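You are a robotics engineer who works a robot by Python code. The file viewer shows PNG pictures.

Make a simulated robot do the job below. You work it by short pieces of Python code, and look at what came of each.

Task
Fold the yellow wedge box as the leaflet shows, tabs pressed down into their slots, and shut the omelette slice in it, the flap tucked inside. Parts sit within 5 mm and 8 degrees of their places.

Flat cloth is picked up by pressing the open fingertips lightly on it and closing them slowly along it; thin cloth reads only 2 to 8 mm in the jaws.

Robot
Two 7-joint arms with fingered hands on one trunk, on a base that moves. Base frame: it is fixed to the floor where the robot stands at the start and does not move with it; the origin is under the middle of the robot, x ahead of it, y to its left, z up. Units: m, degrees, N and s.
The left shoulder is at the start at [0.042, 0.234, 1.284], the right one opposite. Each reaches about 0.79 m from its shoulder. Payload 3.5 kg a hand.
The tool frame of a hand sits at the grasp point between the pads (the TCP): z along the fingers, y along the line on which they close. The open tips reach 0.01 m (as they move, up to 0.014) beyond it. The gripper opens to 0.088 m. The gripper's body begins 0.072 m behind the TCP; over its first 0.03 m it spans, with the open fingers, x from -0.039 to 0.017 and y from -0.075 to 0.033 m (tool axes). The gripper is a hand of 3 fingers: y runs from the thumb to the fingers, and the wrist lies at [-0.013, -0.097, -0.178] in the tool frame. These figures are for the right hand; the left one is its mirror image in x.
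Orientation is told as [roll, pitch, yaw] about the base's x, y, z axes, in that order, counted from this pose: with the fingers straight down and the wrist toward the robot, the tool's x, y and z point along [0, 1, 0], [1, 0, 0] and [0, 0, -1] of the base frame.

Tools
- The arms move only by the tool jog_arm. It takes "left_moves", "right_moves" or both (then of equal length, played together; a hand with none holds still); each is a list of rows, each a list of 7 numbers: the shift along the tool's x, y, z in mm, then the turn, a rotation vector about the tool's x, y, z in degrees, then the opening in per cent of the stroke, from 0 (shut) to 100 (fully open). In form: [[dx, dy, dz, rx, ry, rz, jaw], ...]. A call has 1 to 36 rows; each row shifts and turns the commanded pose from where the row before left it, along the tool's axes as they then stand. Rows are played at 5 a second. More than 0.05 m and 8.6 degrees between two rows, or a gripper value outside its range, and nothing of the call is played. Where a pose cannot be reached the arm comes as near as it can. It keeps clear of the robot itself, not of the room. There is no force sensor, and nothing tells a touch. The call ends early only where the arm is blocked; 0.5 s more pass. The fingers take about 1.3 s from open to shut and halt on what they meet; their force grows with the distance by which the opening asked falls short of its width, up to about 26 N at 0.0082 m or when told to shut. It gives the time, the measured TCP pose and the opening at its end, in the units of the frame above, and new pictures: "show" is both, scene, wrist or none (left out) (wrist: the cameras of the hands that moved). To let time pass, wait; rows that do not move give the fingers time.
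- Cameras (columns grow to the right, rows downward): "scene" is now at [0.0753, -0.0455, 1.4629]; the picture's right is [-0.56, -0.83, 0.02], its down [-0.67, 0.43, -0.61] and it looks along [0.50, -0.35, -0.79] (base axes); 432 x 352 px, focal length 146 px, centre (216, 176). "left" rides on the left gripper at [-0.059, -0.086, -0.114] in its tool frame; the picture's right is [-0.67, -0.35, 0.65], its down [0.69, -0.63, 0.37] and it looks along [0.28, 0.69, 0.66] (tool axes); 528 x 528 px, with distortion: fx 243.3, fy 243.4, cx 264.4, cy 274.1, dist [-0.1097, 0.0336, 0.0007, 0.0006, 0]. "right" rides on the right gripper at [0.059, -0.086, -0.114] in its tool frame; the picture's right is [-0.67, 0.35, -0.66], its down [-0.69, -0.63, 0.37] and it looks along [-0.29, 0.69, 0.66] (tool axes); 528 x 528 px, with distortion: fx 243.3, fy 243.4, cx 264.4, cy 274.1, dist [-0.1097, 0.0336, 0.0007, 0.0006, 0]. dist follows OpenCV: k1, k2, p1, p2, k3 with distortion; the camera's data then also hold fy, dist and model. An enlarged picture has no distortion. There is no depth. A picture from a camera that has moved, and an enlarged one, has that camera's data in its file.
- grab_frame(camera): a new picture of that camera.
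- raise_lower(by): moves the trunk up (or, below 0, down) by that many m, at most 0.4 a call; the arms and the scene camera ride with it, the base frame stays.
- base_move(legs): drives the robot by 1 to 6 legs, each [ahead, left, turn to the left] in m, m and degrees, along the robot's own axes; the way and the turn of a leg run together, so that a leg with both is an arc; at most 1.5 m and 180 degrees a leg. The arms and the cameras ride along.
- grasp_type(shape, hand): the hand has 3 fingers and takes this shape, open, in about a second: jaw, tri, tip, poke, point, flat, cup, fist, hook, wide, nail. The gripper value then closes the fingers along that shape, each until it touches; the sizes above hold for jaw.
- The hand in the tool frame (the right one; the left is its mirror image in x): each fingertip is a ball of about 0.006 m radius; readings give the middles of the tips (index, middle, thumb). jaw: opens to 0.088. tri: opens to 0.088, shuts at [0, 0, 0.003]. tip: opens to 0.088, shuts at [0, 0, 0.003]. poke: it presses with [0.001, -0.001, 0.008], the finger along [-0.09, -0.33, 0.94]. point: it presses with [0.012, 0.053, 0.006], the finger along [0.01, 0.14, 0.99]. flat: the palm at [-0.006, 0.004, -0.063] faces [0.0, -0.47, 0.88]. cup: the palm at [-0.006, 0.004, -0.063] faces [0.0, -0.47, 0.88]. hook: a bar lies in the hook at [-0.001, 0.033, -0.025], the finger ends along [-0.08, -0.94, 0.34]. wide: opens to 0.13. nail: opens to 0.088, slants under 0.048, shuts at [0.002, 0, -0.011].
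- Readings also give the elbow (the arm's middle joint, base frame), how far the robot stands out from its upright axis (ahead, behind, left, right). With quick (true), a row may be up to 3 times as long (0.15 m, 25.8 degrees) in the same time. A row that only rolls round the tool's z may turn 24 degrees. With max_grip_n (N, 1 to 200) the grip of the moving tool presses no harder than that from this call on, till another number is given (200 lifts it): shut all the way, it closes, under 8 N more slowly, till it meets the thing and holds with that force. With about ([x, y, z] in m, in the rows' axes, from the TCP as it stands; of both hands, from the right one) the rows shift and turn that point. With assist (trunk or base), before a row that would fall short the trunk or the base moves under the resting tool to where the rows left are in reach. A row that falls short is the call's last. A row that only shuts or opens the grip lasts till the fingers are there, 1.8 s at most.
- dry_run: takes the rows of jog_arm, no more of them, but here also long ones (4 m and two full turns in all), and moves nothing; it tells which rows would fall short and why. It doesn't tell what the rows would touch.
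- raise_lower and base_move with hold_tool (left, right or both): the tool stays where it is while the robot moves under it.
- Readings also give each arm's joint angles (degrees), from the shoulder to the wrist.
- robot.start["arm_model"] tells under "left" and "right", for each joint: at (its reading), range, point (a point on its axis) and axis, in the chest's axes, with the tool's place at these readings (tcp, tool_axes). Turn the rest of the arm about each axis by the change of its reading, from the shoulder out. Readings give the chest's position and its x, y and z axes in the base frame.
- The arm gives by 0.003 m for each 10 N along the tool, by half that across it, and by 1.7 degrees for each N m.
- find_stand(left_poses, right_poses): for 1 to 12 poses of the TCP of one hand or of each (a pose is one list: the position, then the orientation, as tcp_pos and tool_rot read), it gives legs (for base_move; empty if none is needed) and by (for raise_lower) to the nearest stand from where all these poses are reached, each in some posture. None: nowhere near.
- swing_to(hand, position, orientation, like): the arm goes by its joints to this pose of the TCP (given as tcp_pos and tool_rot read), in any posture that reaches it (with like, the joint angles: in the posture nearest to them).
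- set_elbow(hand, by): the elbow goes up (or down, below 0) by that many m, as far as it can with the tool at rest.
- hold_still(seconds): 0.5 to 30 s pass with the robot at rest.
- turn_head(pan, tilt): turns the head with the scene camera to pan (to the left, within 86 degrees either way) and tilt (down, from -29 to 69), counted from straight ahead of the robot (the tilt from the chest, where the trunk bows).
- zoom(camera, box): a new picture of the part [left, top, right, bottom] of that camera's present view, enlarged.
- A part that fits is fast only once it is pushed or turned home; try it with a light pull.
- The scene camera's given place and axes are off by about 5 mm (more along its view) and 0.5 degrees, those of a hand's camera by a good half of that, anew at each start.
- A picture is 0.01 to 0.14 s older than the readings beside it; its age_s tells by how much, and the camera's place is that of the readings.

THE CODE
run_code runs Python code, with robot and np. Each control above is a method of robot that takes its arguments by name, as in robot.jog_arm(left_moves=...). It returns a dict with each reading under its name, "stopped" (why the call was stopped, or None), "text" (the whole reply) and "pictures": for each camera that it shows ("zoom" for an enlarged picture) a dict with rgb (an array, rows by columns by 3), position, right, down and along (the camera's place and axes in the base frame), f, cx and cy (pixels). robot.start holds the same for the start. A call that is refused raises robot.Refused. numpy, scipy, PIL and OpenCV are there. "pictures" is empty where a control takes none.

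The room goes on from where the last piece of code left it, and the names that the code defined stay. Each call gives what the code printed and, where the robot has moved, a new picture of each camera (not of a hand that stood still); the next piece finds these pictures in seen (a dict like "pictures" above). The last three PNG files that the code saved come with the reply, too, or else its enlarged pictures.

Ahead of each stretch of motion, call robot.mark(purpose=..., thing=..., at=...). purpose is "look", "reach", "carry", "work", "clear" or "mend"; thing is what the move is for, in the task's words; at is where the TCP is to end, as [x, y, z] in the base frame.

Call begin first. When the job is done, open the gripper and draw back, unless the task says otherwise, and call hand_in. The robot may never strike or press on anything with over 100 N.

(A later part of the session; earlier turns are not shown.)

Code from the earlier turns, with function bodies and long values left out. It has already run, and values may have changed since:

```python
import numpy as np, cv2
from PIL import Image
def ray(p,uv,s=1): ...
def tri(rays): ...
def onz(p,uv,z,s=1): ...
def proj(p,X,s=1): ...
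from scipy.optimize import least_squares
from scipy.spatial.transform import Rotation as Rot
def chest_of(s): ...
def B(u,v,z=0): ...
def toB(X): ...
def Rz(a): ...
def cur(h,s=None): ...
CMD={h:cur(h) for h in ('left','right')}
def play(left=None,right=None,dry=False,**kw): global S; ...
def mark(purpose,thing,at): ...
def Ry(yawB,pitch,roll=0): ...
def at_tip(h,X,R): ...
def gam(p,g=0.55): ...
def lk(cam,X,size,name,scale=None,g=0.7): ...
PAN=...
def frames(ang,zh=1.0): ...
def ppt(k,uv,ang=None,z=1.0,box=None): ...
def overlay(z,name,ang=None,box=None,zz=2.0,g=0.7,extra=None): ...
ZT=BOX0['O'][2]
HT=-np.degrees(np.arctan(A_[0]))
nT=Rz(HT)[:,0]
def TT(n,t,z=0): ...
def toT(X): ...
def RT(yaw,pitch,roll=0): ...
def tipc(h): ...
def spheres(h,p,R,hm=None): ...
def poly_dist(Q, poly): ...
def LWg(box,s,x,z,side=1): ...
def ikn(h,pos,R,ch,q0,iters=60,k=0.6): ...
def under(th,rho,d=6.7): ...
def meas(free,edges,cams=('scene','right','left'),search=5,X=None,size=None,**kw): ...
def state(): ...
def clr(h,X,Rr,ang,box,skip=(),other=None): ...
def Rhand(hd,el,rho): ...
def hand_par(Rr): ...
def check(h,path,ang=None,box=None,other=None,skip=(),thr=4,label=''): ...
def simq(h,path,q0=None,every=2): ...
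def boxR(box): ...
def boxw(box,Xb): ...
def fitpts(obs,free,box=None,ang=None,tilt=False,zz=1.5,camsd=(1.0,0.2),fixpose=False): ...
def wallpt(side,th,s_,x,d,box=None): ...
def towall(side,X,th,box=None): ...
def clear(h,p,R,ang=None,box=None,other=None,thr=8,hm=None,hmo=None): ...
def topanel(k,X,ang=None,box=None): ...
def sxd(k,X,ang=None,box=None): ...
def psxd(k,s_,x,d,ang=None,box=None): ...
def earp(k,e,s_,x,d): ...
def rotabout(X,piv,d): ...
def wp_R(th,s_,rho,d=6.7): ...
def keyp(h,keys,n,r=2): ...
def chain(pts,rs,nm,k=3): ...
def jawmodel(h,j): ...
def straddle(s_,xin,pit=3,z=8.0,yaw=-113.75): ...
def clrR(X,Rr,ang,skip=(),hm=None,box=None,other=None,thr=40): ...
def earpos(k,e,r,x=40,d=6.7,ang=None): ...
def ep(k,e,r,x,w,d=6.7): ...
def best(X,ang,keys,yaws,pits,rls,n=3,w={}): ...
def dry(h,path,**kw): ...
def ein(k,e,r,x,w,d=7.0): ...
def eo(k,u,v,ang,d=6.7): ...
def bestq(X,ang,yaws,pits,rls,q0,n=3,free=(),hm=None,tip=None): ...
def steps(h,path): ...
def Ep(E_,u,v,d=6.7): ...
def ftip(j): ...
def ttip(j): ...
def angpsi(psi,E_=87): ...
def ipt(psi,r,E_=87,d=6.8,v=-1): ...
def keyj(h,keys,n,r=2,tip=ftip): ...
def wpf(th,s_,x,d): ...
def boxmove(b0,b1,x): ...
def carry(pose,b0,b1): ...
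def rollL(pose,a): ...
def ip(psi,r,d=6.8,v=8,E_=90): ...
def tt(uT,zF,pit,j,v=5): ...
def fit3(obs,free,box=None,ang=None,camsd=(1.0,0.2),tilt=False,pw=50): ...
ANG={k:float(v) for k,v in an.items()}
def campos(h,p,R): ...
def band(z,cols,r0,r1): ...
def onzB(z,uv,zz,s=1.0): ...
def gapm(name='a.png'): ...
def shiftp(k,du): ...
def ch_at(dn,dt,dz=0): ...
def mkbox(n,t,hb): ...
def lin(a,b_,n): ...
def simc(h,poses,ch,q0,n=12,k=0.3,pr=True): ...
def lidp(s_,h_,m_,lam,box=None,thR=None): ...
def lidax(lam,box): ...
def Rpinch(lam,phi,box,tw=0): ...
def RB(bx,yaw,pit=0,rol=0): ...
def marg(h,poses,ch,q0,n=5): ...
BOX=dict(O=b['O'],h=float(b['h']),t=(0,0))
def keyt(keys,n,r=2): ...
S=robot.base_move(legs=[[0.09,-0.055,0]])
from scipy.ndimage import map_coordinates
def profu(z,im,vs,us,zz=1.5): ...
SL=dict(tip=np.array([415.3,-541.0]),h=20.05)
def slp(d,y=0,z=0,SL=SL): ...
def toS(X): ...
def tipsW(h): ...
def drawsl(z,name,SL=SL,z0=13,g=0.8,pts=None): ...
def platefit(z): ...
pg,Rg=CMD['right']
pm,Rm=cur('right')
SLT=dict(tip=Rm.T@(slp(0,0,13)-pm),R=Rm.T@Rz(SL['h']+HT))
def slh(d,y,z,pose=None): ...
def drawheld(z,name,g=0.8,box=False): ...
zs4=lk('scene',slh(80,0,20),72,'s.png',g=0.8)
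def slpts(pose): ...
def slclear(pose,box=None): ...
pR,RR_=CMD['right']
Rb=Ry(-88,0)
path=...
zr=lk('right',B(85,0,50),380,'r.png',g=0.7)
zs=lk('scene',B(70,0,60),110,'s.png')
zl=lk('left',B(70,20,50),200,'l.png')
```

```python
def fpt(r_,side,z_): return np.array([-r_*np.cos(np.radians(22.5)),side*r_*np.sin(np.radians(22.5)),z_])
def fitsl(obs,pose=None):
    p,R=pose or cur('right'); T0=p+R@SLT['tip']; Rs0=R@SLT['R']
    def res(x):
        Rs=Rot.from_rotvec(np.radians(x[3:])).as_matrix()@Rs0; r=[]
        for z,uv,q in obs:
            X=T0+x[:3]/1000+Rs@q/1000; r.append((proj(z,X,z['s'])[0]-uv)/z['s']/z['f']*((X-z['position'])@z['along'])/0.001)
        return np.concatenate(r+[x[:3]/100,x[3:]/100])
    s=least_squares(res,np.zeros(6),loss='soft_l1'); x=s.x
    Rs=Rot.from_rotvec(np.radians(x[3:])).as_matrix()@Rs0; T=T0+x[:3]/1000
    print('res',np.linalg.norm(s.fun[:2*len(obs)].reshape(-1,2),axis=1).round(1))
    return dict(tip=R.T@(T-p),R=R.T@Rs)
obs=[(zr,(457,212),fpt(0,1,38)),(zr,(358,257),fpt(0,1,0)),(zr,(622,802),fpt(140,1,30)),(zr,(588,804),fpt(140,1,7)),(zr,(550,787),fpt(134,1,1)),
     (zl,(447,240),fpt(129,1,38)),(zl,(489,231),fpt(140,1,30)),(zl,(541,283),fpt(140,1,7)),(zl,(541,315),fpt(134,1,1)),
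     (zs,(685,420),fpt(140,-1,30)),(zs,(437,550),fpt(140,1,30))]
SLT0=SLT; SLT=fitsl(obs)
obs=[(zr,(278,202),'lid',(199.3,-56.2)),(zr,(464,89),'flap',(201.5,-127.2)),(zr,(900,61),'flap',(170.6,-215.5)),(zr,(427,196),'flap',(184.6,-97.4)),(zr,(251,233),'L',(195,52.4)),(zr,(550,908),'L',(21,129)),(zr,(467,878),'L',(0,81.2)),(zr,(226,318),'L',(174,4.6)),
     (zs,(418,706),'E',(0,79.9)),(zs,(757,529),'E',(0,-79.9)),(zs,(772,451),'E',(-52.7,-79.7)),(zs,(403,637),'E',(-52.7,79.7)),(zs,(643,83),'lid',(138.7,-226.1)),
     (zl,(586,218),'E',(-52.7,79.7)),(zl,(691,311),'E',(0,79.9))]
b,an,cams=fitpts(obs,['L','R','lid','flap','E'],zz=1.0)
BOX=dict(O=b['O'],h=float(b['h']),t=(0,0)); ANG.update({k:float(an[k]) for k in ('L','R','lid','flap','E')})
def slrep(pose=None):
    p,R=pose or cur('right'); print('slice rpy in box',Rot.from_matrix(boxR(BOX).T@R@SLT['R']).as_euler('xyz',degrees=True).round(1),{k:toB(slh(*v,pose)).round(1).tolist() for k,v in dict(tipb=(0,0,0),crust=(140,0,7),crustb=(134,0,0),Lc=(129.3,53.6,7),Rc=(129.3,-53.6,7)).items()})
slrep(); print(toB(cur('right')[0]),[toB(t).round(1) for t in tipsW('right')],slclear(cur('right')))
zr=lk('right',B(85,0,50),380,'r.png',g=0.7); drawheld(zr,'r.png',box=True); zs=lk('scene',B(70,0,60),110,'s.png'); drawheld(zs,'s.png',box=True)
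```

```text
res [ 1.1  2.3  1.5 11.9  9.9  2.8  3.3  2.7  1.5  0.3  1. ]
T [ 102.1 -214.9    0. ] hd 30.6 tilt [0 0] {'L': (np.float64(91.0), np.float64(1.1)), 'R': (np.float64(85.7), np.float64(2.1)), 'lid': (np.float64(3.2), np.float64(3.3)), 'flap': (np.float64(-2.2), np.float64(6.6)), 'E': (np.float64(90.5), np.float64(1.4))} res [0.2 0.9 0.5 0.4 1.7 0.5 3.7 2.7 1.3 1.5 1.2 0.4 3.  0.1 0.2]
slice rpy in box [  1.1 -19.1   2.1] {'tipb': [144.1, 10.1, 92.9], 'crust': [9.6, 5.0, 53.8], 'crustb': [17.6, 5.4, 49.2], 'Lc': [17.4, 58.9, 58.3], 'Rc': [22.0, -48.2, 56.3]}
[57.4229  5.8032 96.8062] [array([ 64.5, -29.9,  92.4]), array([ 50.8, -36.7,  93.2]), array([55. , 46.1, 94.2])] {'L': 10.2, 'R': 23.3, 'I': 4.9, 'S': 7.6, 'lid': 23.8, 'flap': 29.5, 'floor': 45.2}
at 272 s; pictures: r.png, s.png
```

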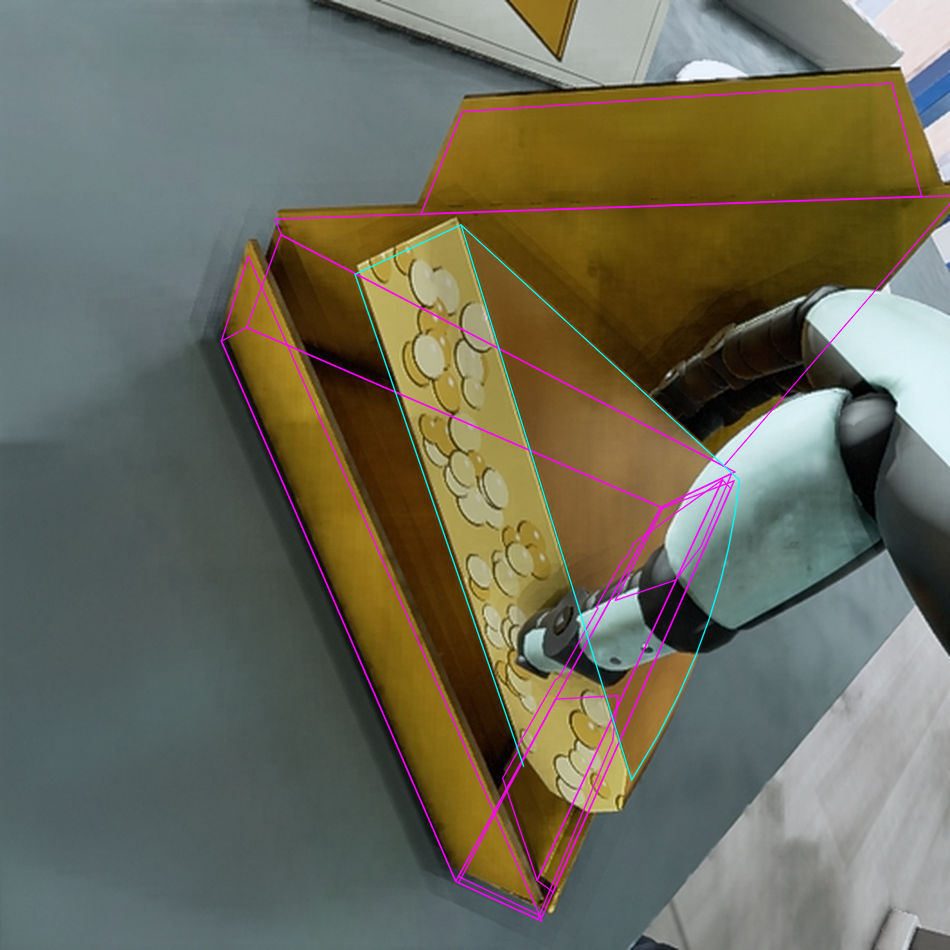

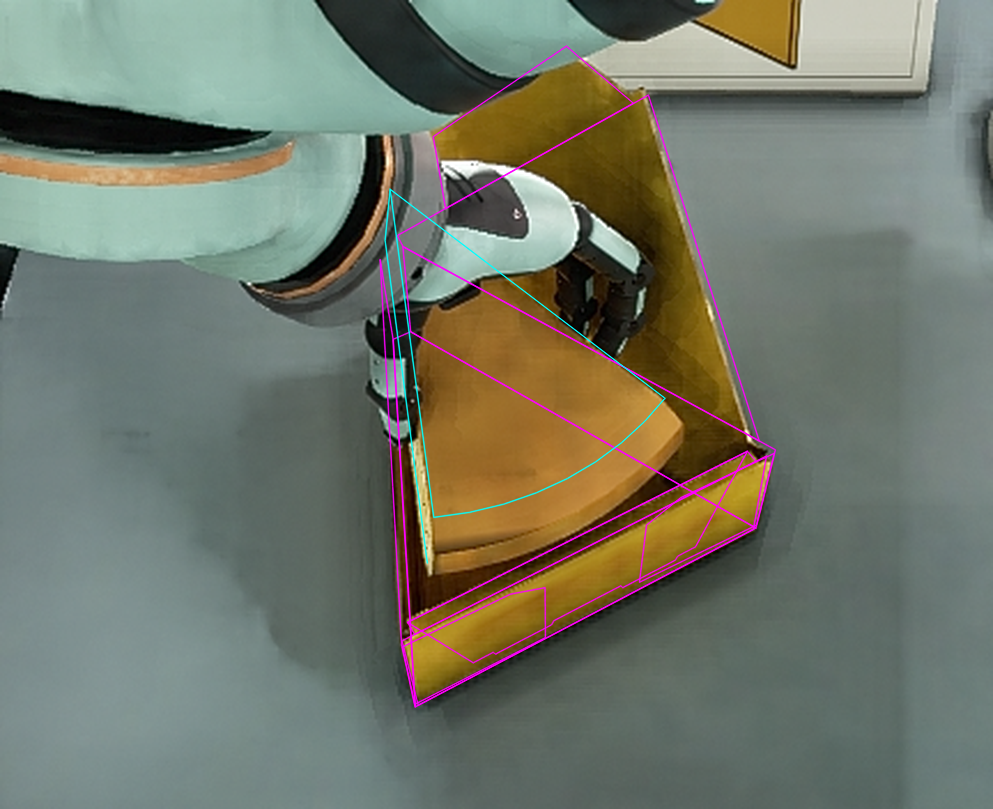

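```python
Gt=np.array([-0.001,0,0.0033]); Gs=SLT['R'].T@(Gt-SLT['tip'])*1000; print('grip point in slice',Gs.round(1))
def handmodel(h,ji,jm,jt):
    out=[];nm=[]
    for j,names in ((ji,('itip','index')),(jm,('mtip','middle')),(jt,('ttip','thumb','palm','flange','wrist','camera'))):
        A,N=jawmodel(h,j); k=np.isin(N,names); out.append(A[k]); nm.append(N[k])
    return np.vstack(out),np.concatenate(nm)
hm=handmodel('right',70,82,78)
pR,RR_=CMD['right']; G0=pR+RR_@Gt; ev=boxR(BOX)[:,1]
def Rtl(a,yw): return Rot.from_rotvec(ev*np.radians(a)).as_matrix()@Rz(yw)@RR_
uG=152+Gs[0]; zG=1.5+Gs[2]; vG=1.5-Gs[1]*-1
print(uG,vG,zG,toB(G0))
keys=[(0,G0,RR_,0),(0.3,B(uG+1,vG+1.5,80),Rtl(5,-1.5),0),(0.6,B(uG+1,vG+0.5,56),Rtl(11,-2.1),0),(0.87,B(uG-1.5,vG,zG+5),Rtl(14,-2.1),0),(1,B(uG,vG,zG-0.5),Rtl(14,-2.1),0)]
path,_=keyj('right',keys,11,r=2,tip=lambda j:Gt)
for w in path: print(toB(w[0]).round(0),{k:v for k,v in slclear(w[:2]).items() if v<12},clear('right',w[0],w[1],hm=hm,thr=3))
slrep(path[-1][:2]); print(steps('right',path),dry('right',path))
```

```text
grip point in slice [-82.8  -0.5  29.3]
69.2025525345173 0.9560497338575967 30.75160170892342 [56.4013  5.7106 92.6999]
[60.  5. 95.] {'L': 9.8, 'I': 6.7, 'S': 9.6} {}
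[65.  4. 92.] {'L': 8.7, 'I': 10.2, 'S': 9.9} {}
[70.  3. 87.] {'L': 7.4, 'I': 10.7, 'S': 11.1} {}
[72.  2. 81.] {'L': 6.8, 'I': 9.7, 'S': 10.6} {'index-lid': 2.3}
[72.  2. 72.] {'L': 6.1, 'I': 9.0, 'S': 10.7} {'index-lid': 1.6, 'middle-lid': 2.4}
[72.  2. 63.] {'L': 6.9, 'I': 7.9, 'S': 7.9} {'index-lid': 0.9, 'middle-lid': 1.7}
[71.  1. 54.] {'L': 7.9, 'I': 4.7, 'S': 5.7} {'ttip-L': -0.2, 'thumb-L': 1.1, 'index-lid': 0.4, 'middle-lid': 1.2}
[70.  1. 45.] {'L': 9.1, 'I': 3.6, 'S': 9.1, 'floor': 4.7} {'ttip-L': 0.7, 'thumb-L': -1.5, 'index-R': 0.8, 'middle-R': 2.8, 'index-lid': 0.4, 'middle-lid': 1.3}
[70.  1. 38.] {'L': 9.7, 'I': 3.3, 'floor': 0.0} {'ttip-L': 1.2, 'thumb-L': -3.5, 'index-R': 0.1, 'middle-R': 1.1, 'index-lid': 0.4, 'middle-lid': 1.3}
[70.  1. 35.] {'L': 9.4, 'I': 4.3, 'floor': 0.0} {'ttip-L': 0.9, 'thumb-L': -5.5, 'index-R': -0.5, 'middle-R': 0.5, 'index-lid': -0.0, 'middle-lid': 1.4}
[71.  1. 33.] {'L': 9.2, 'I': 4.9, 'floor': 0.0} {'ttip-L': 0.6, 'thumb-L': -6.2, 'index-R': -0.8, 'middle-R': 0.2, 'index-lid': -0.3, 'middle-lid': 1.1}
slice rpy in box [ 0.8 -4.8  0.1] {'tipb': [154.1, 2.1, 8.0], 'crust': [14.0, 1.7, 3.3], 'crustb': [20.6, 1.8, -3.1], 'Lc': [24.5, 55.3, 5.0], 'Rc': [24.9, -51.9, 3.5]}
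(np.float64(9.8), np.float64(2.2)) every row is in reach
at 272 s; pictures: scene
```

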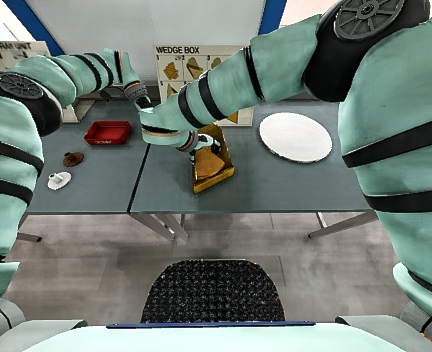

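```python
z5=lk('right',B(62,48,70),150,'a.png',g=0.6)
im=np.asarray(z5['rgb']).astype(float)
for u_ in (35,55,70,90):
    vs=np.arange(-6,6.1,0.5); v_=81.2-0.44*u_
    uv=proj(z5,np.array([B(u_,v_+d,52.8) for d in vs])); pr=[map_coordinates(im[...,k],[uv[:,1],uv[:,0]],order=1) for k in range(3)]
    print(u_,round(v_,1),[(float(d),int(r_),int(b_)) for d,r_,b_ in zip(vs,pr[0],pr[2])][2:20])
print(toB(z5['position']))
```

```text
35 65.8 [(-5.0, 25, 1), (-4.5, 23, 0), (-4.0, 60, 22), (-3.5, 59, 20), (-3.0, 62, 22), (-2.5, 59, 7), (-2.0, 140, 26), (-1.5, 136, 16), (-1.0, 134, 15), (-0.5, 133, 14), (0.0, 131, 14), (0.5, 129, 12), (1.0, 130, 13), (1.5, 130, 12), (2.0, 129, 11), (2.5, 128, 11), (3.0, 123, 10), (3.5, 119, 9)]
55 57.0 [(-5.0, 37, 1), (-4.5, 39, 5), (-4.0, 44, 11), (-3.5, 44, 11), (-3.0, 45, 12), (-2.5, 79, 13), (-2.0, 130, 14), (-1.5, 128, 14), (-1.0, 127, 13), (-0.5, 126, 12), (0.0, 126, 12), (0.5, 125, 11), (1.0, 125, 11), (1.5, 123, 9), (2.0, 122, 9), (2.5, 121, 10), (3.0, 120, 10), (3.5, 117, 8)]
70 50.4 [(-5.0, 43, 0), (-4.5, 47, 12), (-4.0, 40, 9), (-3.5, 40, 10), (-3.0, 43, 9), (-2.5, 97, 15), (-2.0, 119, 8), (-1.5, 118, 8), (-1.0, 118, 8), (-0.5, 119, 8), (0.0, 119, 7), (0.5, 120, 9), (1.0, 120, 8), (1.5, 120, 8), (2.0, 119, 8), (2.5, 117, 8), (3.0, 114, 7), (3.5, 112, 9)]
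90 41.6 [(-5.0, 46, 1), (-4.5, 52, 18), (-4.0, 49, 17), (-3.5, 50, 18), (-3.0, 55, 14), (-2.5, 111, 19), (-2.0, 117, 10), (-1.5, 122, 10), (-1.0, 128, 12), (-0.5, 130, 12), (0.0, 133, 12), (0.5, 135, 12), (1.0, 134, 12), (1.5, 133, 12), (2.0, 133, 12), (2.5, 132, 12), (3.0, 129, 11), (3.5, 127, 10)]
[106.8158  90.4411 213.7881]
at 272 s; pictures: a.png
```

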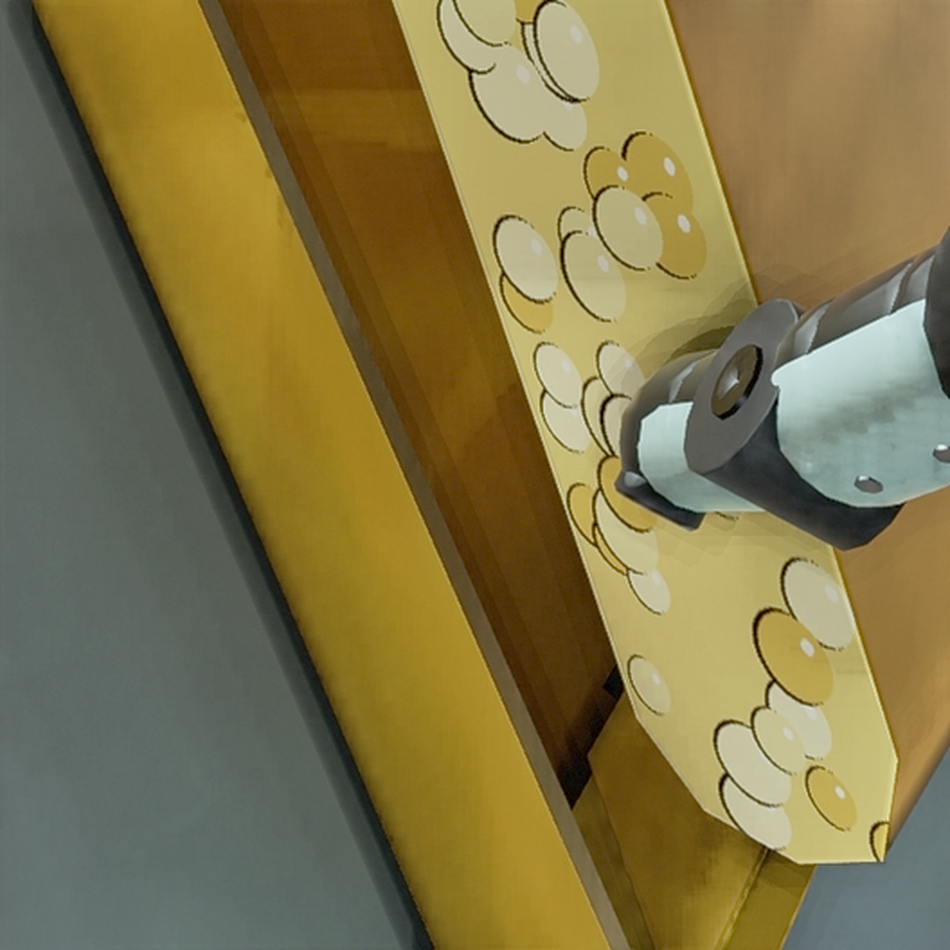

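```python
zl2=lk('left',tipsW('right')[2]+[0,0,0.012],88,'l.png',g=0.7)
zs5=lk('scene',tipsW('right')[1]+[0,0,0.012],72,'s.png',g=0.6)
p,R=cur('right')
for t in tipsW('right'): print(proj(zl2,t,1.8).round(),proj(zs5,t,2.3).round(),proj(z5,t,1.8).round())
x,r=tri([ray(z5,(735,382),1.8),ray(zl,(372,294),1.8)]); print((R.T@(x-p)*1000).round(1),r)
```

```text
[[191. 958.]] [[449. 410.]] [[ 956. -133.]]
[[163. 911.]] [[500. 434.]] [[1049.  -92.]]
[[563. 546.]] [[190. 558.]] [[687. 459.]]
[  7.3 -40.9 -15.1] [np.float64(1.0), np.float64(1.0)]
at 272 s; pictures: l.png, s.png
```

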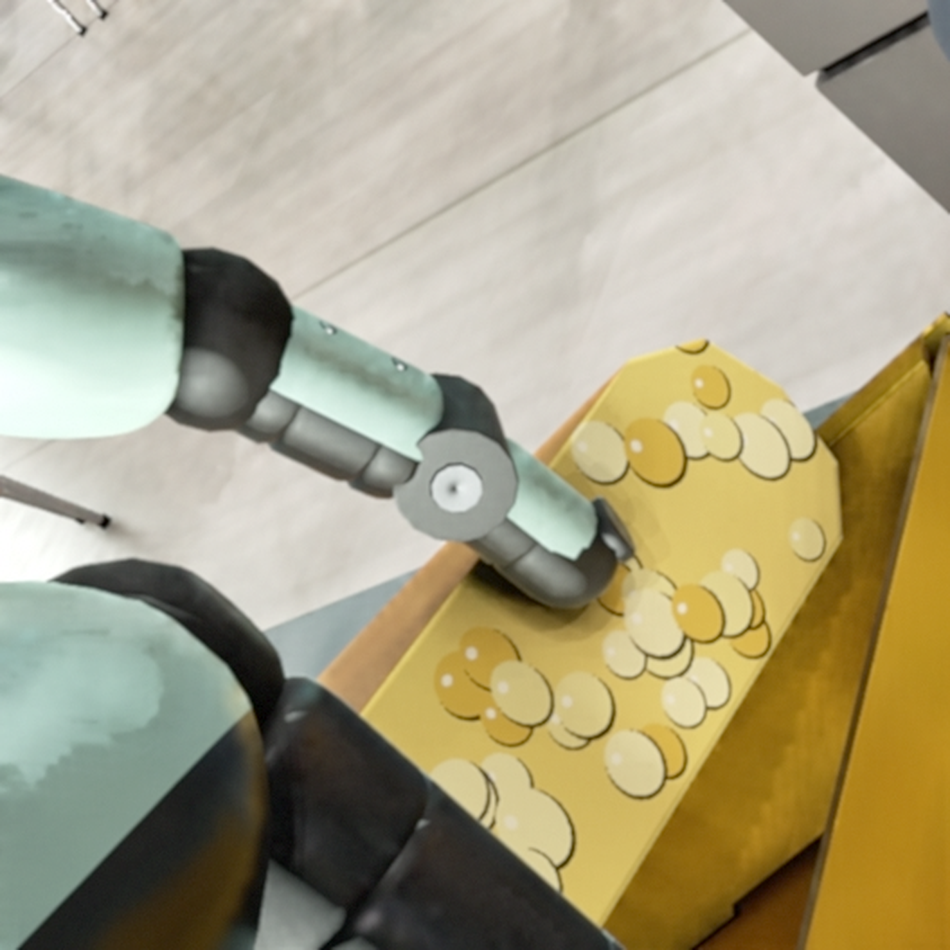

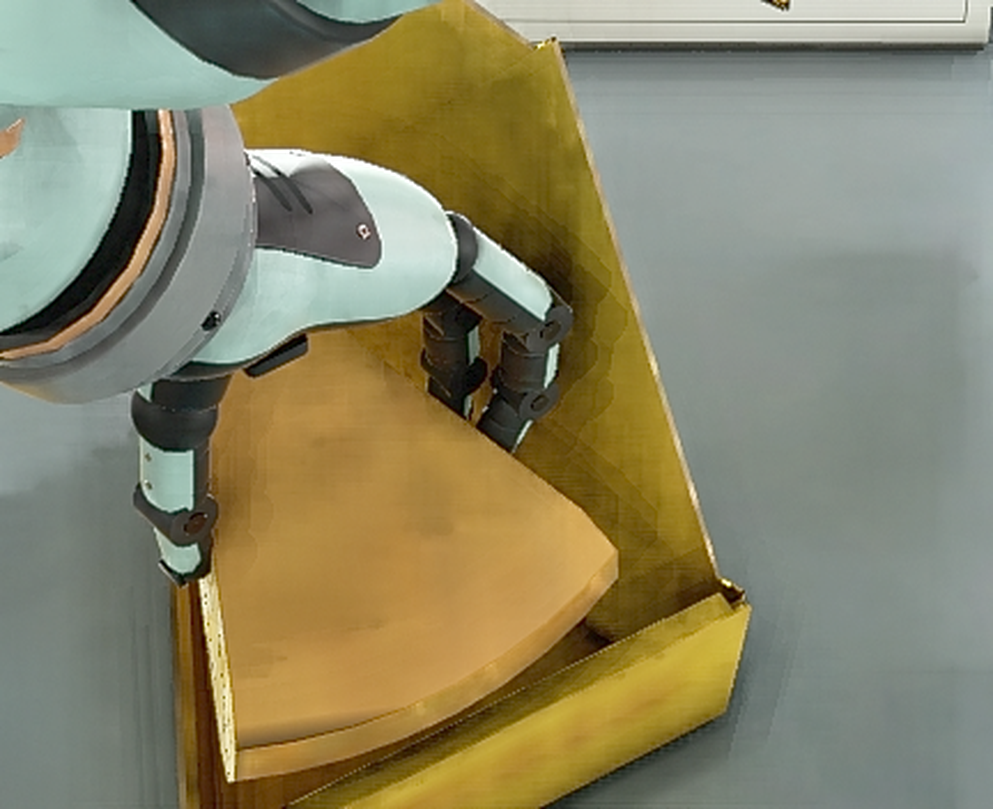

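```python
uG=150.5+Gs[0]; vG=-2.5
keys=[(0,G0,RR_,0),(0.3,B(uG+0.5,vG+1,80),Rtl(3,-1.5),0),(0.55,B(uG+0.5,vG-0.5,60),Rtl(6,-2.1),0),(0.8,B(uG-0.5,vG,42),Rtl(8,-2.1),0),(1,B(uG,vG,29.3),Rtl(8,-2.1),0)]
path,_=keyj('right',keys,13,r=3,tip=lambda j:Gt)
print([(slclear(w[:2])['I'],slclear(w[:2])['S']) for w in path]); print(steps('right',path),dry('right',path))
mark('carry','omelette slice',path[-1][0])
play(right=path)
zr=lk('right',B(85,0,30),420,'r.png',g=0.6); zs=lk('scene',B(70,0,40),100,'s.png',g=0.6); zl=lk('left',B(50,35,40),130,'l.png')
```

```text
[(6.0, 9.2), (8.5, 9.1), (9.2, 9.1), (9.0, 9.7), (8.5, 9.5), (8.3, 9.5), (4.0, 4.4), (3.0, 5.1), (2.6, 10.2), (2.8, 16.1), (3.1, 20.8), (3.4, 23.9), (3.6, 25.4)]
(np.float64(8.5), np.float64(1.2)) every row is in reach
t=275.0 right: tcpB [70.4 -2.9 36.9] err [ 1.3 -0.4  4.5] roterr [ 0.4 -0.6  0.1] tipB [ 75.5 -38.7  31.6] tips [[5.0, 36.1, 4.2], [-9.0, 42.1, 3.3], [1.5, -38.4, 3.4]] open 0.0692
    q [122.5, 7.6, -113.7, 71.7, -111.8, 105.6, -76.5] elbow [0.2375, -0.3801, 1.1647]
at 275 s; pictures: scene, right, r.png, s.png, l.png
```

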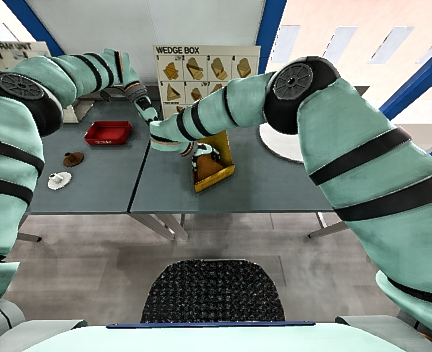

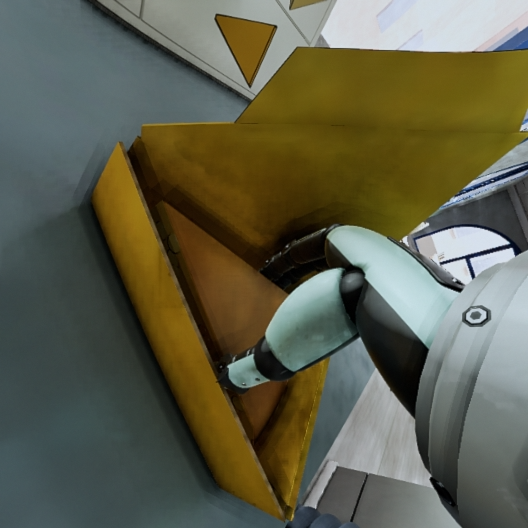

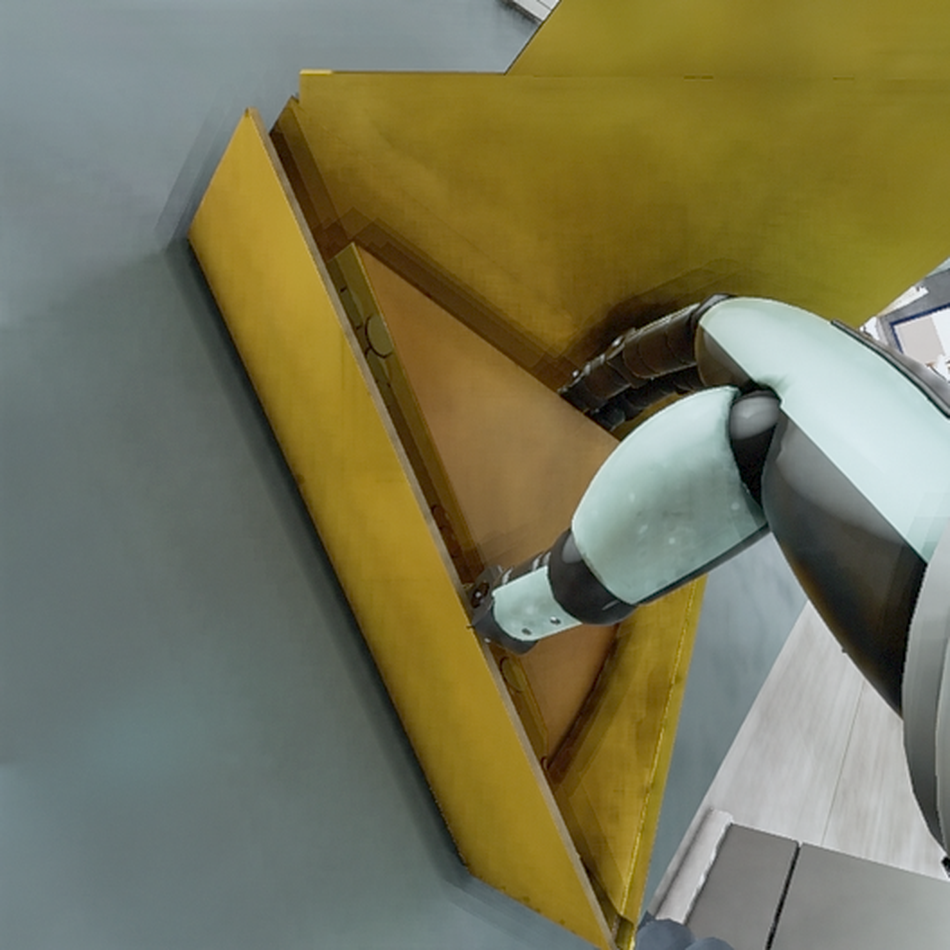

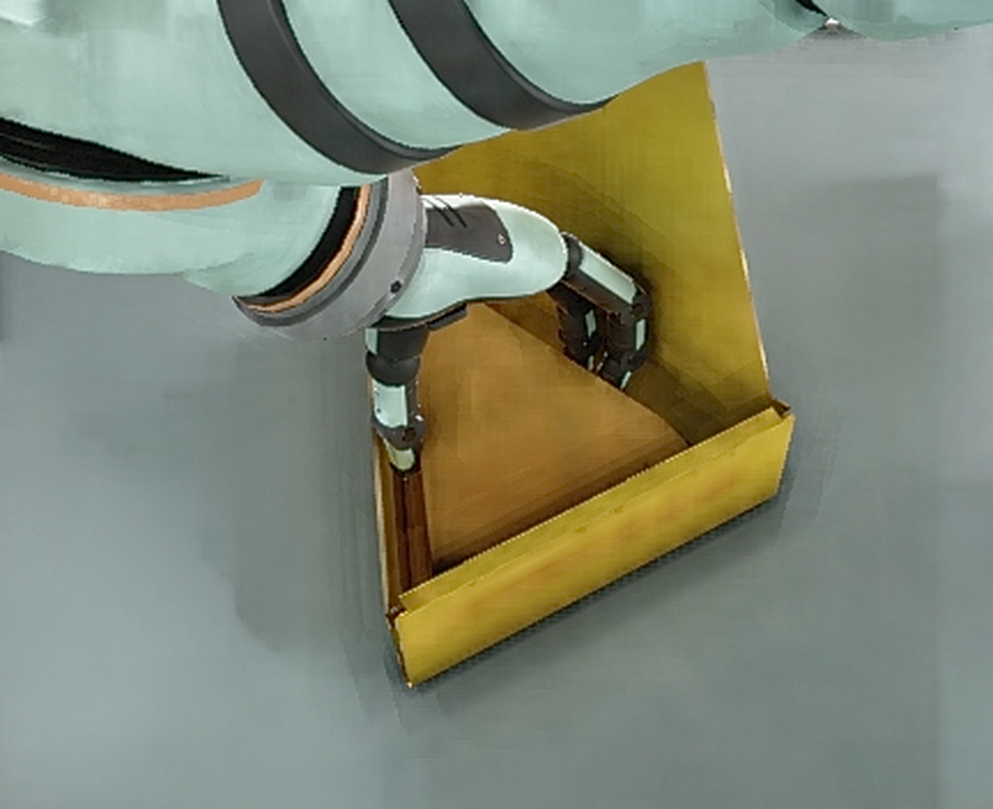

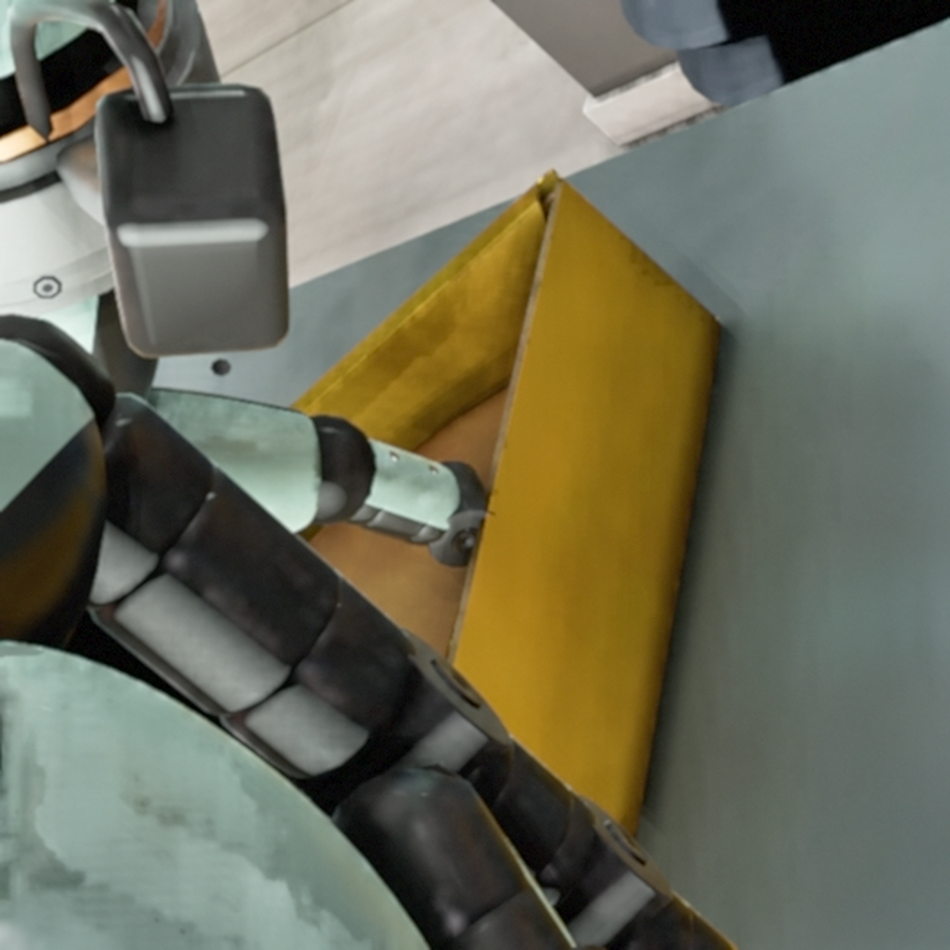

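```python
obs=[(zr,(249,108),'L',(195,52.4)),(zr,(189,238),'L',(174,4.6)),(zr,(466,868),'L',(0,81.2)),(zr,(292,97),'R',(195,-52.4)),(zr,(301,72),'lid',(199.3,-56.2)),(zr,(506,73),'flap',(184.6,-97.4)),
     (zs,(411,686),'E',(0,79.9)),(zs,(779,496),'E',(0,-79.9)),(zs,(795,415),'E',(-52.7,-79.7)),(zs,(396,618),'E',(-52.7,79.7)),
     (zl,(553,172),'E',(-52.7,79.7)),(zl,(720,322),'E',(0,79.9))]
b,an,cams=fitpts(obs,['L','R','lid','E'],zz=1.0)
BOX=dict(O=b['O'],h=float(b['h']),t=(0,0)); ANG.update({k:float(an[k]) for k in ('L','R','lid','E')})
for nm,z_,uv in [('tip',zr,(354,241)),('Ledge',zr,(470,540)),('Ltop',zr,(549,762)),('Redge',zr,(556,392)),('Redge',zr,(615,436)),('S Ledge',zs,(432,545)),('S Redge',zs,(660,420)),('S Redge',zs,(500,313))]:
    print(nm,[toB(onz(z_,uv,ZT+zz/1000,z_['s'])).round(1) for zz in (39.5,45)])
print([toB(t).round(1) for t in tipsW('right')])
z5=lk('right',B(140,0,40),150,'a.png',g=0.5)
```

```text
T [ 109.9 -217.2   -0. ] hd 30.7 tilt [0 0] {'L': (np.float64(88.1), np.float64(1.2)), 'R': (np.float64(88.1), np.float64(2.0)), 'lid': (np.float64(-8.3), np.float64(6.1)), 'E': (np.float64(88.7), np.float64(1.1))} res [0.5 0.6 0.8 0.8 1.2 0.4 0.1 0.8 0.4 0.3 0.4 0.2]
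tip [array([148. ,  -4.8,  39.5]), array([147.1,   0. ,  45. ])]
Ledge [array([76.1, 29.8, 39.5]), array([78.9, 32.8, 45. ])]
Ltop [array([24.2, 56.9, 39.5]), array([29.8, 58.5, 45. ])]
Redge [array([ 78.1, -29.1,  39.5]), array([ 80.9, -23.1,  45. ])]
Redge [array([ 48. , -39.6,  39.5]), array([ 52.3, -33.1,  45. ])]
S Ledge [array([23.3, 53.8, 39.5]), array([20.1, 54.9, 45. ])]
S Redge [array([ 27.9, -43.4,  39.5]), array([ 24.6, -41. ,  45. ])]
S Redge [array([103. , -17.8,  39.5]), array([ 98.8, -15.7,  45. ])]
[array([ 69.9, -32.9,  31.9]), array([ 56.3, -39.2,  34.6]), array([65.1, 41.5, 33.5])]
at 275 s; pictures: a.png
```

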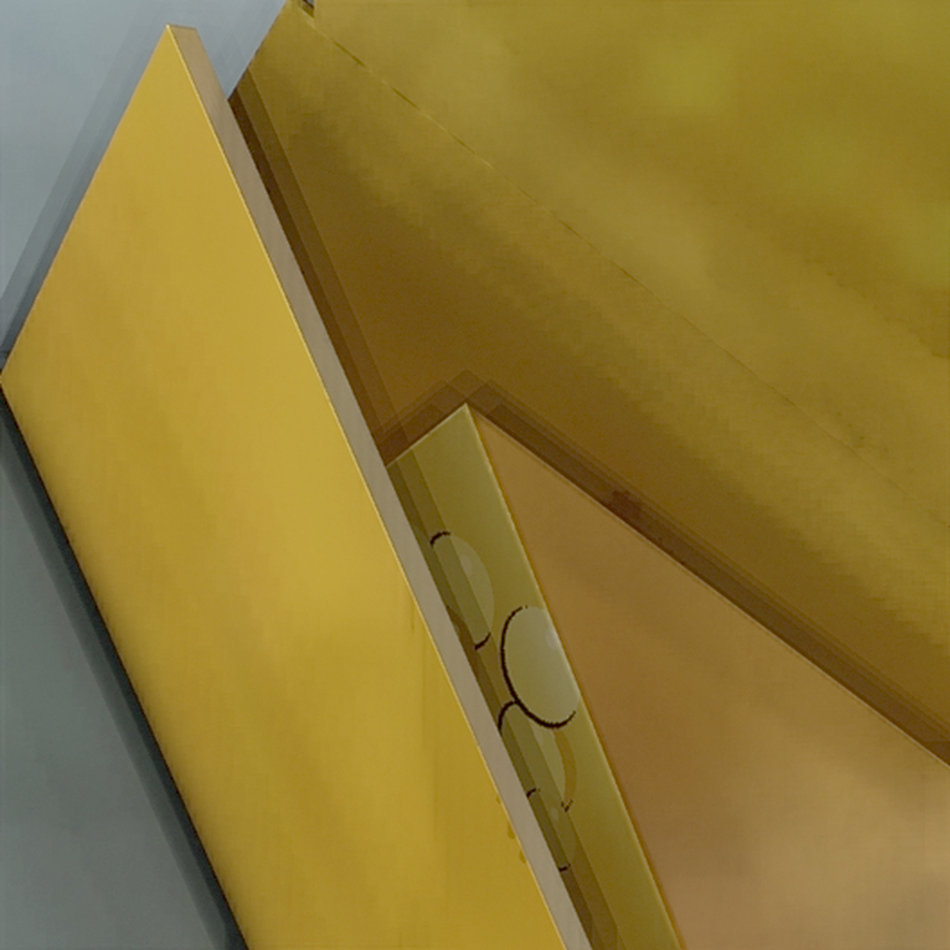

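```python
fa=np.array(PAN['flap'][1],float); fb=np.array(PAN['flap'][2],float); fd=(fb-fa)/np.linalg.norm(fb-fa); fn=np.array([-fd[1],fd[0]])
print(fd,fn,[(round((np.array(q)-fa)@fd,1),round((np.array(q)-fa)@fn,1)) for q in PAN['flap'][3]])
def flp(sf,xf,d,ang=None,box=None):
    """point over the flap, d mm off its mid-plane on the outer side"""
    return ppt('flap',fa+sf*fd+xf*fn,ang or ANG,1-d,box)[0]
def A_(**k): a=dict(ANG); a.update(k); return a
print([toB(lidp(68.6,136.6,0,0)).round(1),toB(ppt('lid',(138.7,-226.1),A_(lid=0))[0]).round(1)])
ANG.update(lid=0.0,R=87.0,flap=0.0)
pR,RR_=CMD['right']; G0=pR+RR_@Gt; g0=toB(G0); print(g0)
Rsup=Ry(-48,0); KN=np.array([0.0073,0.0355,-0.031])
Xk=lidp(55,53,8.5,1.0); pS=Xk-Rsup@KN; print('support TCP',toB(pS).round(1))
Rv=Ry(-90,0)
path=[(pR+[0,0,0.003],RR_,0.0),(pR+[0,0,0.003]-boxR(BOX)[:,1]*0.001,RR_,84.0)]
p1_=path[-1][0]; l1=toB(p1_)
path+=keyt([(0,p1_,RR_,84),(0.25,B(l1[0]-1.5,l1[1]+0.5,50),Rtl(4,-2.1),84),(0.45,B(l1[0]-5,l1[1]+0.5,68),Rv,84),(0.75,B(42,-5,77),Ry(-68,0),66),(1,pS,Rsup,53)],13,r=2)
for w in path[1:]: print(toB(w[0]).round(0),round(w[2]),clear('right',w[0],w[1],hm=jawmodel('right',w[2]),thr=4))
print(steps('right',path),dry('right',path))
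RA=RT(-118,-26)
for th in (0,30,60,80,100):
    an_=A_(flap=th); w=at_tip('left',flp(105,18,6.75,an_),RA); q,e,m=ikn('left',w[0],w[1],chest_of(S),S['left_joint angles'])
    print(th,toB(flp(105,18,6.75,an_)).round(0),clear('left',w[0],w[1],ang=an_,other=(pS,Rsup),hmo=jawmodel('right',53),thr=8),clear('right',pS,Rsup,ang=an_,hm=jawmodel('right',53),thr=10),q.round(0),round(m),toT(w[0]+w[1]@np.array([0.013,-0.097,-0.178])).round(0))
```

```text
[-0.336  -0.9419] [ 0.9419 -0.336 ] [(np.float64(43.7), np.float64(-0.0)), (np.float64(172.3), np.float64(0.1)), (np.float64(159.7), np.float64(26.5)), (np.float64(66.1), np.float64(25.9))]
[array([ 65.3, -59.4, 189.7]), array([ 65.3, -59.4, 189.4])]
[62.0947  3.4075 29.3002]
support TCP [ 19.6 -34.   75.4]
[64.  2. 35.] 84 {'ttip-L': 1.5, 'thumb-L': -1.9, 'index-R': -1.6, 'middle-R': 3.5, 'index-lid': -0.3}
[63.  2. 37.] 84 {'ttip-L': 1.5, 'thumb-L': -1.3, 'index-R': -1.5, 'middle-R': 3.7, 'index-lid': -0.2}
[63.  3. 40.] 84 {'ttip-L': 1.5, 'thumb-L': -1.4, 'index-R': -1.1, 'index-lid': -0.9}
[63.  3. 45.] 84 {'ttip-L': 1.5, 'thumb-L': 0.0, 'index-R': 0.5, 'index-lid': -0.4}
[62.  3. 52.] 84 {'ttip-L': 1.7, 'thumb-L': 1.5, 'index-lid': 0.6}
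[60.  3. 61.] 84 {'index-lid': 2.1}
[58.  3. 68.] 84 {'index-lid': 3.6}
[55.  2. 72.] 78 {}
[49. -0. 75.] 73 {}
[43. -4. 77.] 67 {}
[ 37. -10.  77.] 62 {}
[ 29. -21.  77.] 58 {'middle-lid': 0.4}
[ 23. -29.  76.] 58 {'index-lid': 0.1, 'mtip-lid': 2.4, 'middle-lid': -5.2}
[ 20. -34.  75.] 53 {'index-lid': -0.6, 'mtip-lid': 1.4, 'middle-lid': -7.4}
(np.float64(13.4), np.float64(7.3)) every row is in reach
0 [128. -41. 147.] {'ball-flap': 0.0, 'nail-flap': 5.8, 'index-flap': -3.5} {'itip-lid': 6.3, 'index-lid': -0.6, 'mtip-lid': 1.4, 'middle-lid': -7.4} [ 104.   30. -100.   35.  -38.  108.   44.] 33 [331. -49. 268.]
30 [125. -31. 148.] {'ball-flap': -0.3, 'nail-flap': 2.1, 'index-flap': 0.2} {'itip-lid': 6.3, 'index-lid': -0.6, 'mtip-lid': 1.4, 'middle-lid': -7.4} [ 105.   34. -100.   42.  -36.  104.   46.] 40 [324. -43. 269.]
60 [118. -24. 145.] {'ball-flap': -0.6, 'nail-flap': -1.0, 'index-flap': 1.6} {'itip-lid': 6.3, 'index-lid': -0.6, 'mtip-lid': 1.4, 'middle-lid': -7.4} [ 105.   37. -100.   48.  -34.  100.   48.] 46 [315. -40. 267.]
80 [113. -21. 142.] {'ball-flap': -0.7, 'nail-flap': -1.5, 'index-flap': 2.3} {'itip-lid': 6.3, 'index-lid': -0.6, 'mtip-lid': 1.4, 'middle-lid': -7.4} [ 105.   38. -100.   51.  -33.   97.   49.] 47 [309. -41. 263.]
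100 [108. -21. 138.] {'ball-flap': -0.7, 'nail-flap': -1.5, 'index-flap': 2.6} {'itip-lid': 6.3, 'index-lid': -0.6, 'mtip-lid': 1.4, 'middle-lid': -7.4} [ 105.   39. -100.   54.  -32.   95.   50.] 47 [304. -43. 259.]
at 275 s; pictures: scene
```

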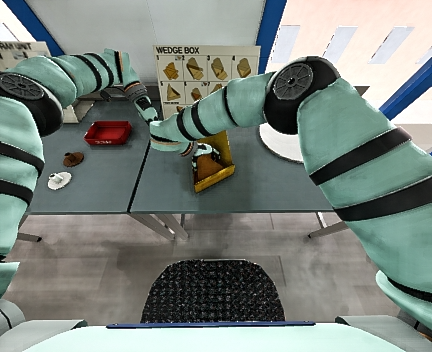

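```python
Rsup=Ry(-60,6); KN=np.array([-0.0098,0.0365,-0.031])
pS=lidp(44,54,8.5,1.0)-Rsup@KN; print('support TCP',toB(pS).round(1))
path=[(pR+[0,0,0.003],RR_,0.0),(p1_,RR_,84.0)]
path+=keyt([(0,p1_,RR_,84),(0.25,B(l1[0]-2,l1[1]+0.5,50),Rtl(4,-2.1),84),(0.47,B(l1[0]-7,l1[1]+1,68),Rv,84),(0.75,B(44,-8,76),Ry(-74,3),68),(1,pS,Rsup,54)],12,r=2)
RA=RT(-118,-26,-8)
print((boxR(BOX).T@RA@np.array([0.09,-0.33,0.94])).round(2), [round(float(x@RA@np.array([0.09,-0.33,0.94])),2) for x in lidax(0,BOX)])
XL=lidp(178,97,-20,0); X0=tipc('left')
pl,_=keyp('left',[(0,X0,CMD['left'][1]),(0.55,lidp(222,92,22,0),RT(-124,-18,-5)),(1,XL,RA)],12,r=2)
for w,wl in zip(path[2:],pl): print(toB(w[0]).round(0),round(w[2]),clear('right',w[0],w[1],hm=jawmodel('right',w[2]),thr=2),clear('left',wl[0],wl[1],other=w[:2],hmo=jawmodel('right',w[2]),thr=15))
print(steps('right',path),dry('right',path),steps('left',pl),dry('left',pl))
```

```text
support TCP [ 27.4 -20.8  80.4]
[-0.12 -0.03 -0.99] [-0.12, -0.99, 0.03]
[63.  2. 37.] 84 {'ttip-L': 1.5, 'thumb-L': -1.3, 'index-R': -1.5, 'index-lid': -0.2} {}
[63.  3. 41.] 84 {'ttip-L': 1.5, 'thumb-L': -1.3, 'index-R': -1.0, 'index-lid': -0.9} {}
[62.  3. 47.] 84 {'ttip-L': 1.7, 'thumb-L': 0.2, 'index-R': 1.4, 'index-lid': -0.1} {}
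[61.  3. 54.] 84 {'index-lid': 1.4} {}
[58.  3. 63.] 84 {} {}
[56.  3. 69.] 84 {} {}
[52. -0. 72.] 77 {} {}
[47. -6. 75.] 71 {} {}
[ 41. -10.  77.] 65 {} {}
[ 35. -15.  79.] 60 {'middle-lid': 1.0} {}
[ 30. -19.  80.] 60 {'middle-lid': -1.3} {}
[ 27. -21.  80.] 54 {'middle-lid': -1.3} {}
(np.float64(9.6), np.float64(5.8)) every row is in reach (np.float64(20.1), np.float64(3.1)) left hand would fall short: row 3, 4, 5, 6, 7, 8, 9, 10 (row 3: the arm is stretched; short by 0.005 m and 1.0 degrees; the last pose is in reach with the trunk moved by -0.1 m; with assist the robot looks for a place from which the rows are in reach)
at 275 s; pictures: scene
```

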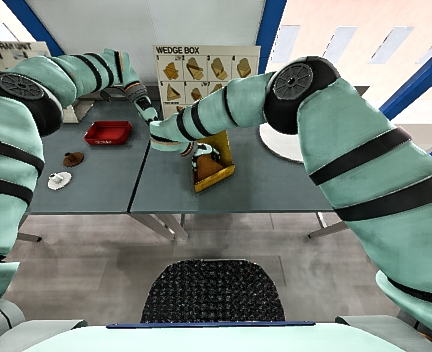

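```python
ch=chest_of(S); qL=S['left_joint angles']
def evalL(R_):
    worst=99; wk=''; qs=[]
    for lam,th in [(0,0),(0,30),(0,60),(0,100),(55,100),(70,103)]:
        an_=A_(lid=lam,flap=th); w=at_tip('left',flp(103,18.5,6.75,an_),R_)
        c=clear('left',w[0],w[1],ang=an_,other=(pS,Rsup) if lam==0 else None,hmo=jawmodel('right',54),thr=20)
        for k,v in c.items():
            if k.startswith(('ball','nail')) or (k.startswith('index') and 'other' not in k): continue
            if v<worst: worst,wk=v,(k,lam,th)
        if (lam,th) in ((0,0),(70,103)):
            q,e,m=ikn('left',w[0],w[1],ch,qL,iters=30); qs.append((q.round(0).astype(int).tolist(),round(e,3)))
        if (lam,th)==(0,0): ix=c.get('index-flap')
    return worst,wk,ix,qs
for yaw in (-105,-90,-75):
    for pit,rol in ((-26,0),(-15,-12),(-15,0),(-26,-12)):
        R_=RT(yaw,pit,rol); print(yaw,pit,rol,[round(float(x@R_@np.array([0.09,-0.33,0.94])),2) for x in lidax(0,BOX)],evalL(R_))
```

```text
-105 -26 0 [-0.08, -0.99, -0.12] (5.5, ('middle-lid', 70, 103), -3.4, [([107, 42, -102, 57, -22, 80, 60], np.float64(0.0)), ([100, 57, -104, 86, -18, 60, 58], np.float64(0.0))])
-105 -15 -12 [0.03, -0.99, 0.13] (2.8, ('middle-lid', 70, 103), -0.4, [([109, 29, -107, 36, -37, 103, 63], np.float64(0.0)), ([106, 49, -109, 77, -29, 72, 69], np.float64(0.0))])
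-105 -15 0 [0.1, -0.99, -0.06] (3.6, ('middle-lid', 70, 103), -3.1, [([112, 41, -106, 59, -29, 76, 68], np.float64(0.0)), ([107, 56, -109, 90, -26, 54, 70], np.float64(0.0))])
-105 -26 -12 [-0.15, -0.99, 0.06] (3.5, ('middle-lid', 70, 103), -0.9, [([105, 29, -104, 32, -32, 108, 55], np.float64(0.0)), ([100, 49, -106, 74, -23, 78, 59], np.float64(0.0))])
-90 -26 0 [-0.04, -0.99, -0.14] (6.8, ('middle-lid', 70, 103), -3.5, [([108, 51, -103, 75, -13, 53, 75], np.float64(0.0)), ([99, 63, -104, 98, -9, 38, 67], np.float64(0.0))])
-90 -15 -12 [-0.0, -0.99, 0.13] (3.1, ('middle-lid', 70, 103), 0.0, [([112, 41, -108, 58, -25, 74, 83], np.float64(0.0)), ([107, 56, -111, 89, -21, 52, 83], np.float64(0.0))])
-90 -15 0 [0.11, -0.99, -0.03] (4.3, ('middle-lid', 70, 103), -2.3, [([115, 48, -108, 74, -23, 53, 86], np.float64(0.0)), ([108, 61, -111, 100, -20, 34, 84], np.float64(0.0))])
-90 -26 -12 [-0.16, -0.99, 0.02] (5.0, ('middle-lid', 70, 103), -1.0, [([107, 43, -104, 59, -18, 74, 74], np.float64(0.0)), ([100, 58, -106, 87, -13, 56, 69], np.float64(0.0))])
-75 -26 0 [-0.0, -0.99, -0.15] (8.0, ('middle-lid', 70, 103), -3.5, [([110, 56, -105, 89, -6, 27, 89], np.float64(0.0)), ([96, 68, -101, 110, -1, 15, 76], np.float64(0.0))])
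-75 -15 -12 [-0.03, -0.99, 0.13] (4.3, ('middle-lid', 70, 103), 0.3, [([115, 48, -110, 74, -18, 50, 100], np.float64(0.0)), ([109, 61, -113, 99, -13, 31, 95], np.float64(0.0))])
-75 -15 0 [0.12, -0.99, 0.0] (5.3, ('middle-lid', 70, 103), -1.6, [([119, 52, -113, 86, -18, 31, 104], np.float64(0.0)), ([112, 63, -116, 109, -13, 13, 98], np.float64(0.0))])
-75 -26 -12 [-0.16, -0.99, -0.02] (7.1, ('middle-lid', 70, 103), -1.2, [([108, 52, -105, 77, -8, 47, 87], np.float64(0.0)), ([98, 64, -105, 100, -3, 33, 77], np.float64(0.0))])
at 275 s; pictures: none, as the robot has not moved
```

```python
RA=RT(-88,-26,-16)
XL=lidp(176,100,-20,0)
pl,_=keyp('left',[(0,X0,CMD['left'][1]),(0.6,lidp(205,98,22,0),RT(-104,-20,-11)),(1,XL,RA)],12,r=2)
print([clear('left',wl[0],wl[1],other=w[:2],hmo=jawmodel('right',w[2]),thr=15) for w,wl in zip(path[2:],pl)])
dl=dry('left',pl); print(steps('left',pl),dl)
if dl.startswith('every'):
    mark('clear','omelette slice',pS)
    play(right=path[:2])
    mark('reach','flap',pl[-1][0])
    play(right=path[2:],left=pl)
    zr=lk('right',B(80,-20,70),480,'r.png',g=0.6); overlay(zr,'r.png',zz=1.0); zs=lk('scene',B(70,-20,80),120,'s.png',g=0.6); overlay(zs,'s.png',zz=1.0); zl=lk('left',B(100,-30,110),400,'l.png'); overlay(zl,'l.png',zz=1.0)
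```

```text
[{}, {'index-other camera': 27.5}, {'index-other camera': 27.5}, {}, {}, {}, {}, {}, {}, {}, {}, {}]
(np.float64(21.8), np.float64(5.7)) every row is in reach
t=275.8 right: tcpB [64.4  2.  36.4] err [ 0.8 -0.4  1. ] roterr [ 0.2 -0.2  0.1] tipB [ 69.6 -35.9  31.3] tips [[5.2, 38.1, 4.0], [-8.8, 41.6, 3.9], [0.6, -40.3, 3.1]] open 0.0717
    q [122.5, 7.6, -113.9, 71.5, -111.7, 105.8, -77.1] elbow [0.2375, -0.3801, 1.1647]
t=279.4 left: tcpB [171.9 -38.3 154.4] err [-2.5  0.5 -0.6] roterr [ 0.1  0.2 -0.3] tipB [169.4 -36.9 151.2] tips [[-1.8, 0.5, 3.2], [8.5, -3.6, -40.8], [-5.7, -3.0, -33.9]] open 0.0
    q [104.4, 34.6, -107.3, 35.9, -21.3, 94.8, 67.7] elbow [0.3449, -0.0056, 1.1178]
t=279.4 right: tcpB [ 26.1 -22.4  81. ] err [-1.4 -1.6  0.6] roterr [ 0.  -0.3  0. ] tipB [ 44.2 -44.4  75.3] tips [[4.8, 28.7, 2.6], [-8.5, 29.4, 3.3], [-0.1, -29.9, 3.3]] open 0.047
    q [126.3, 30.8, -109.3, 105.9, -123.4, 86.5, -74.5] elbow [0.2204, -0.4893, 1.2264]
at 279 s; pictures: scene, right, left, r.png, s.png, l.png
```

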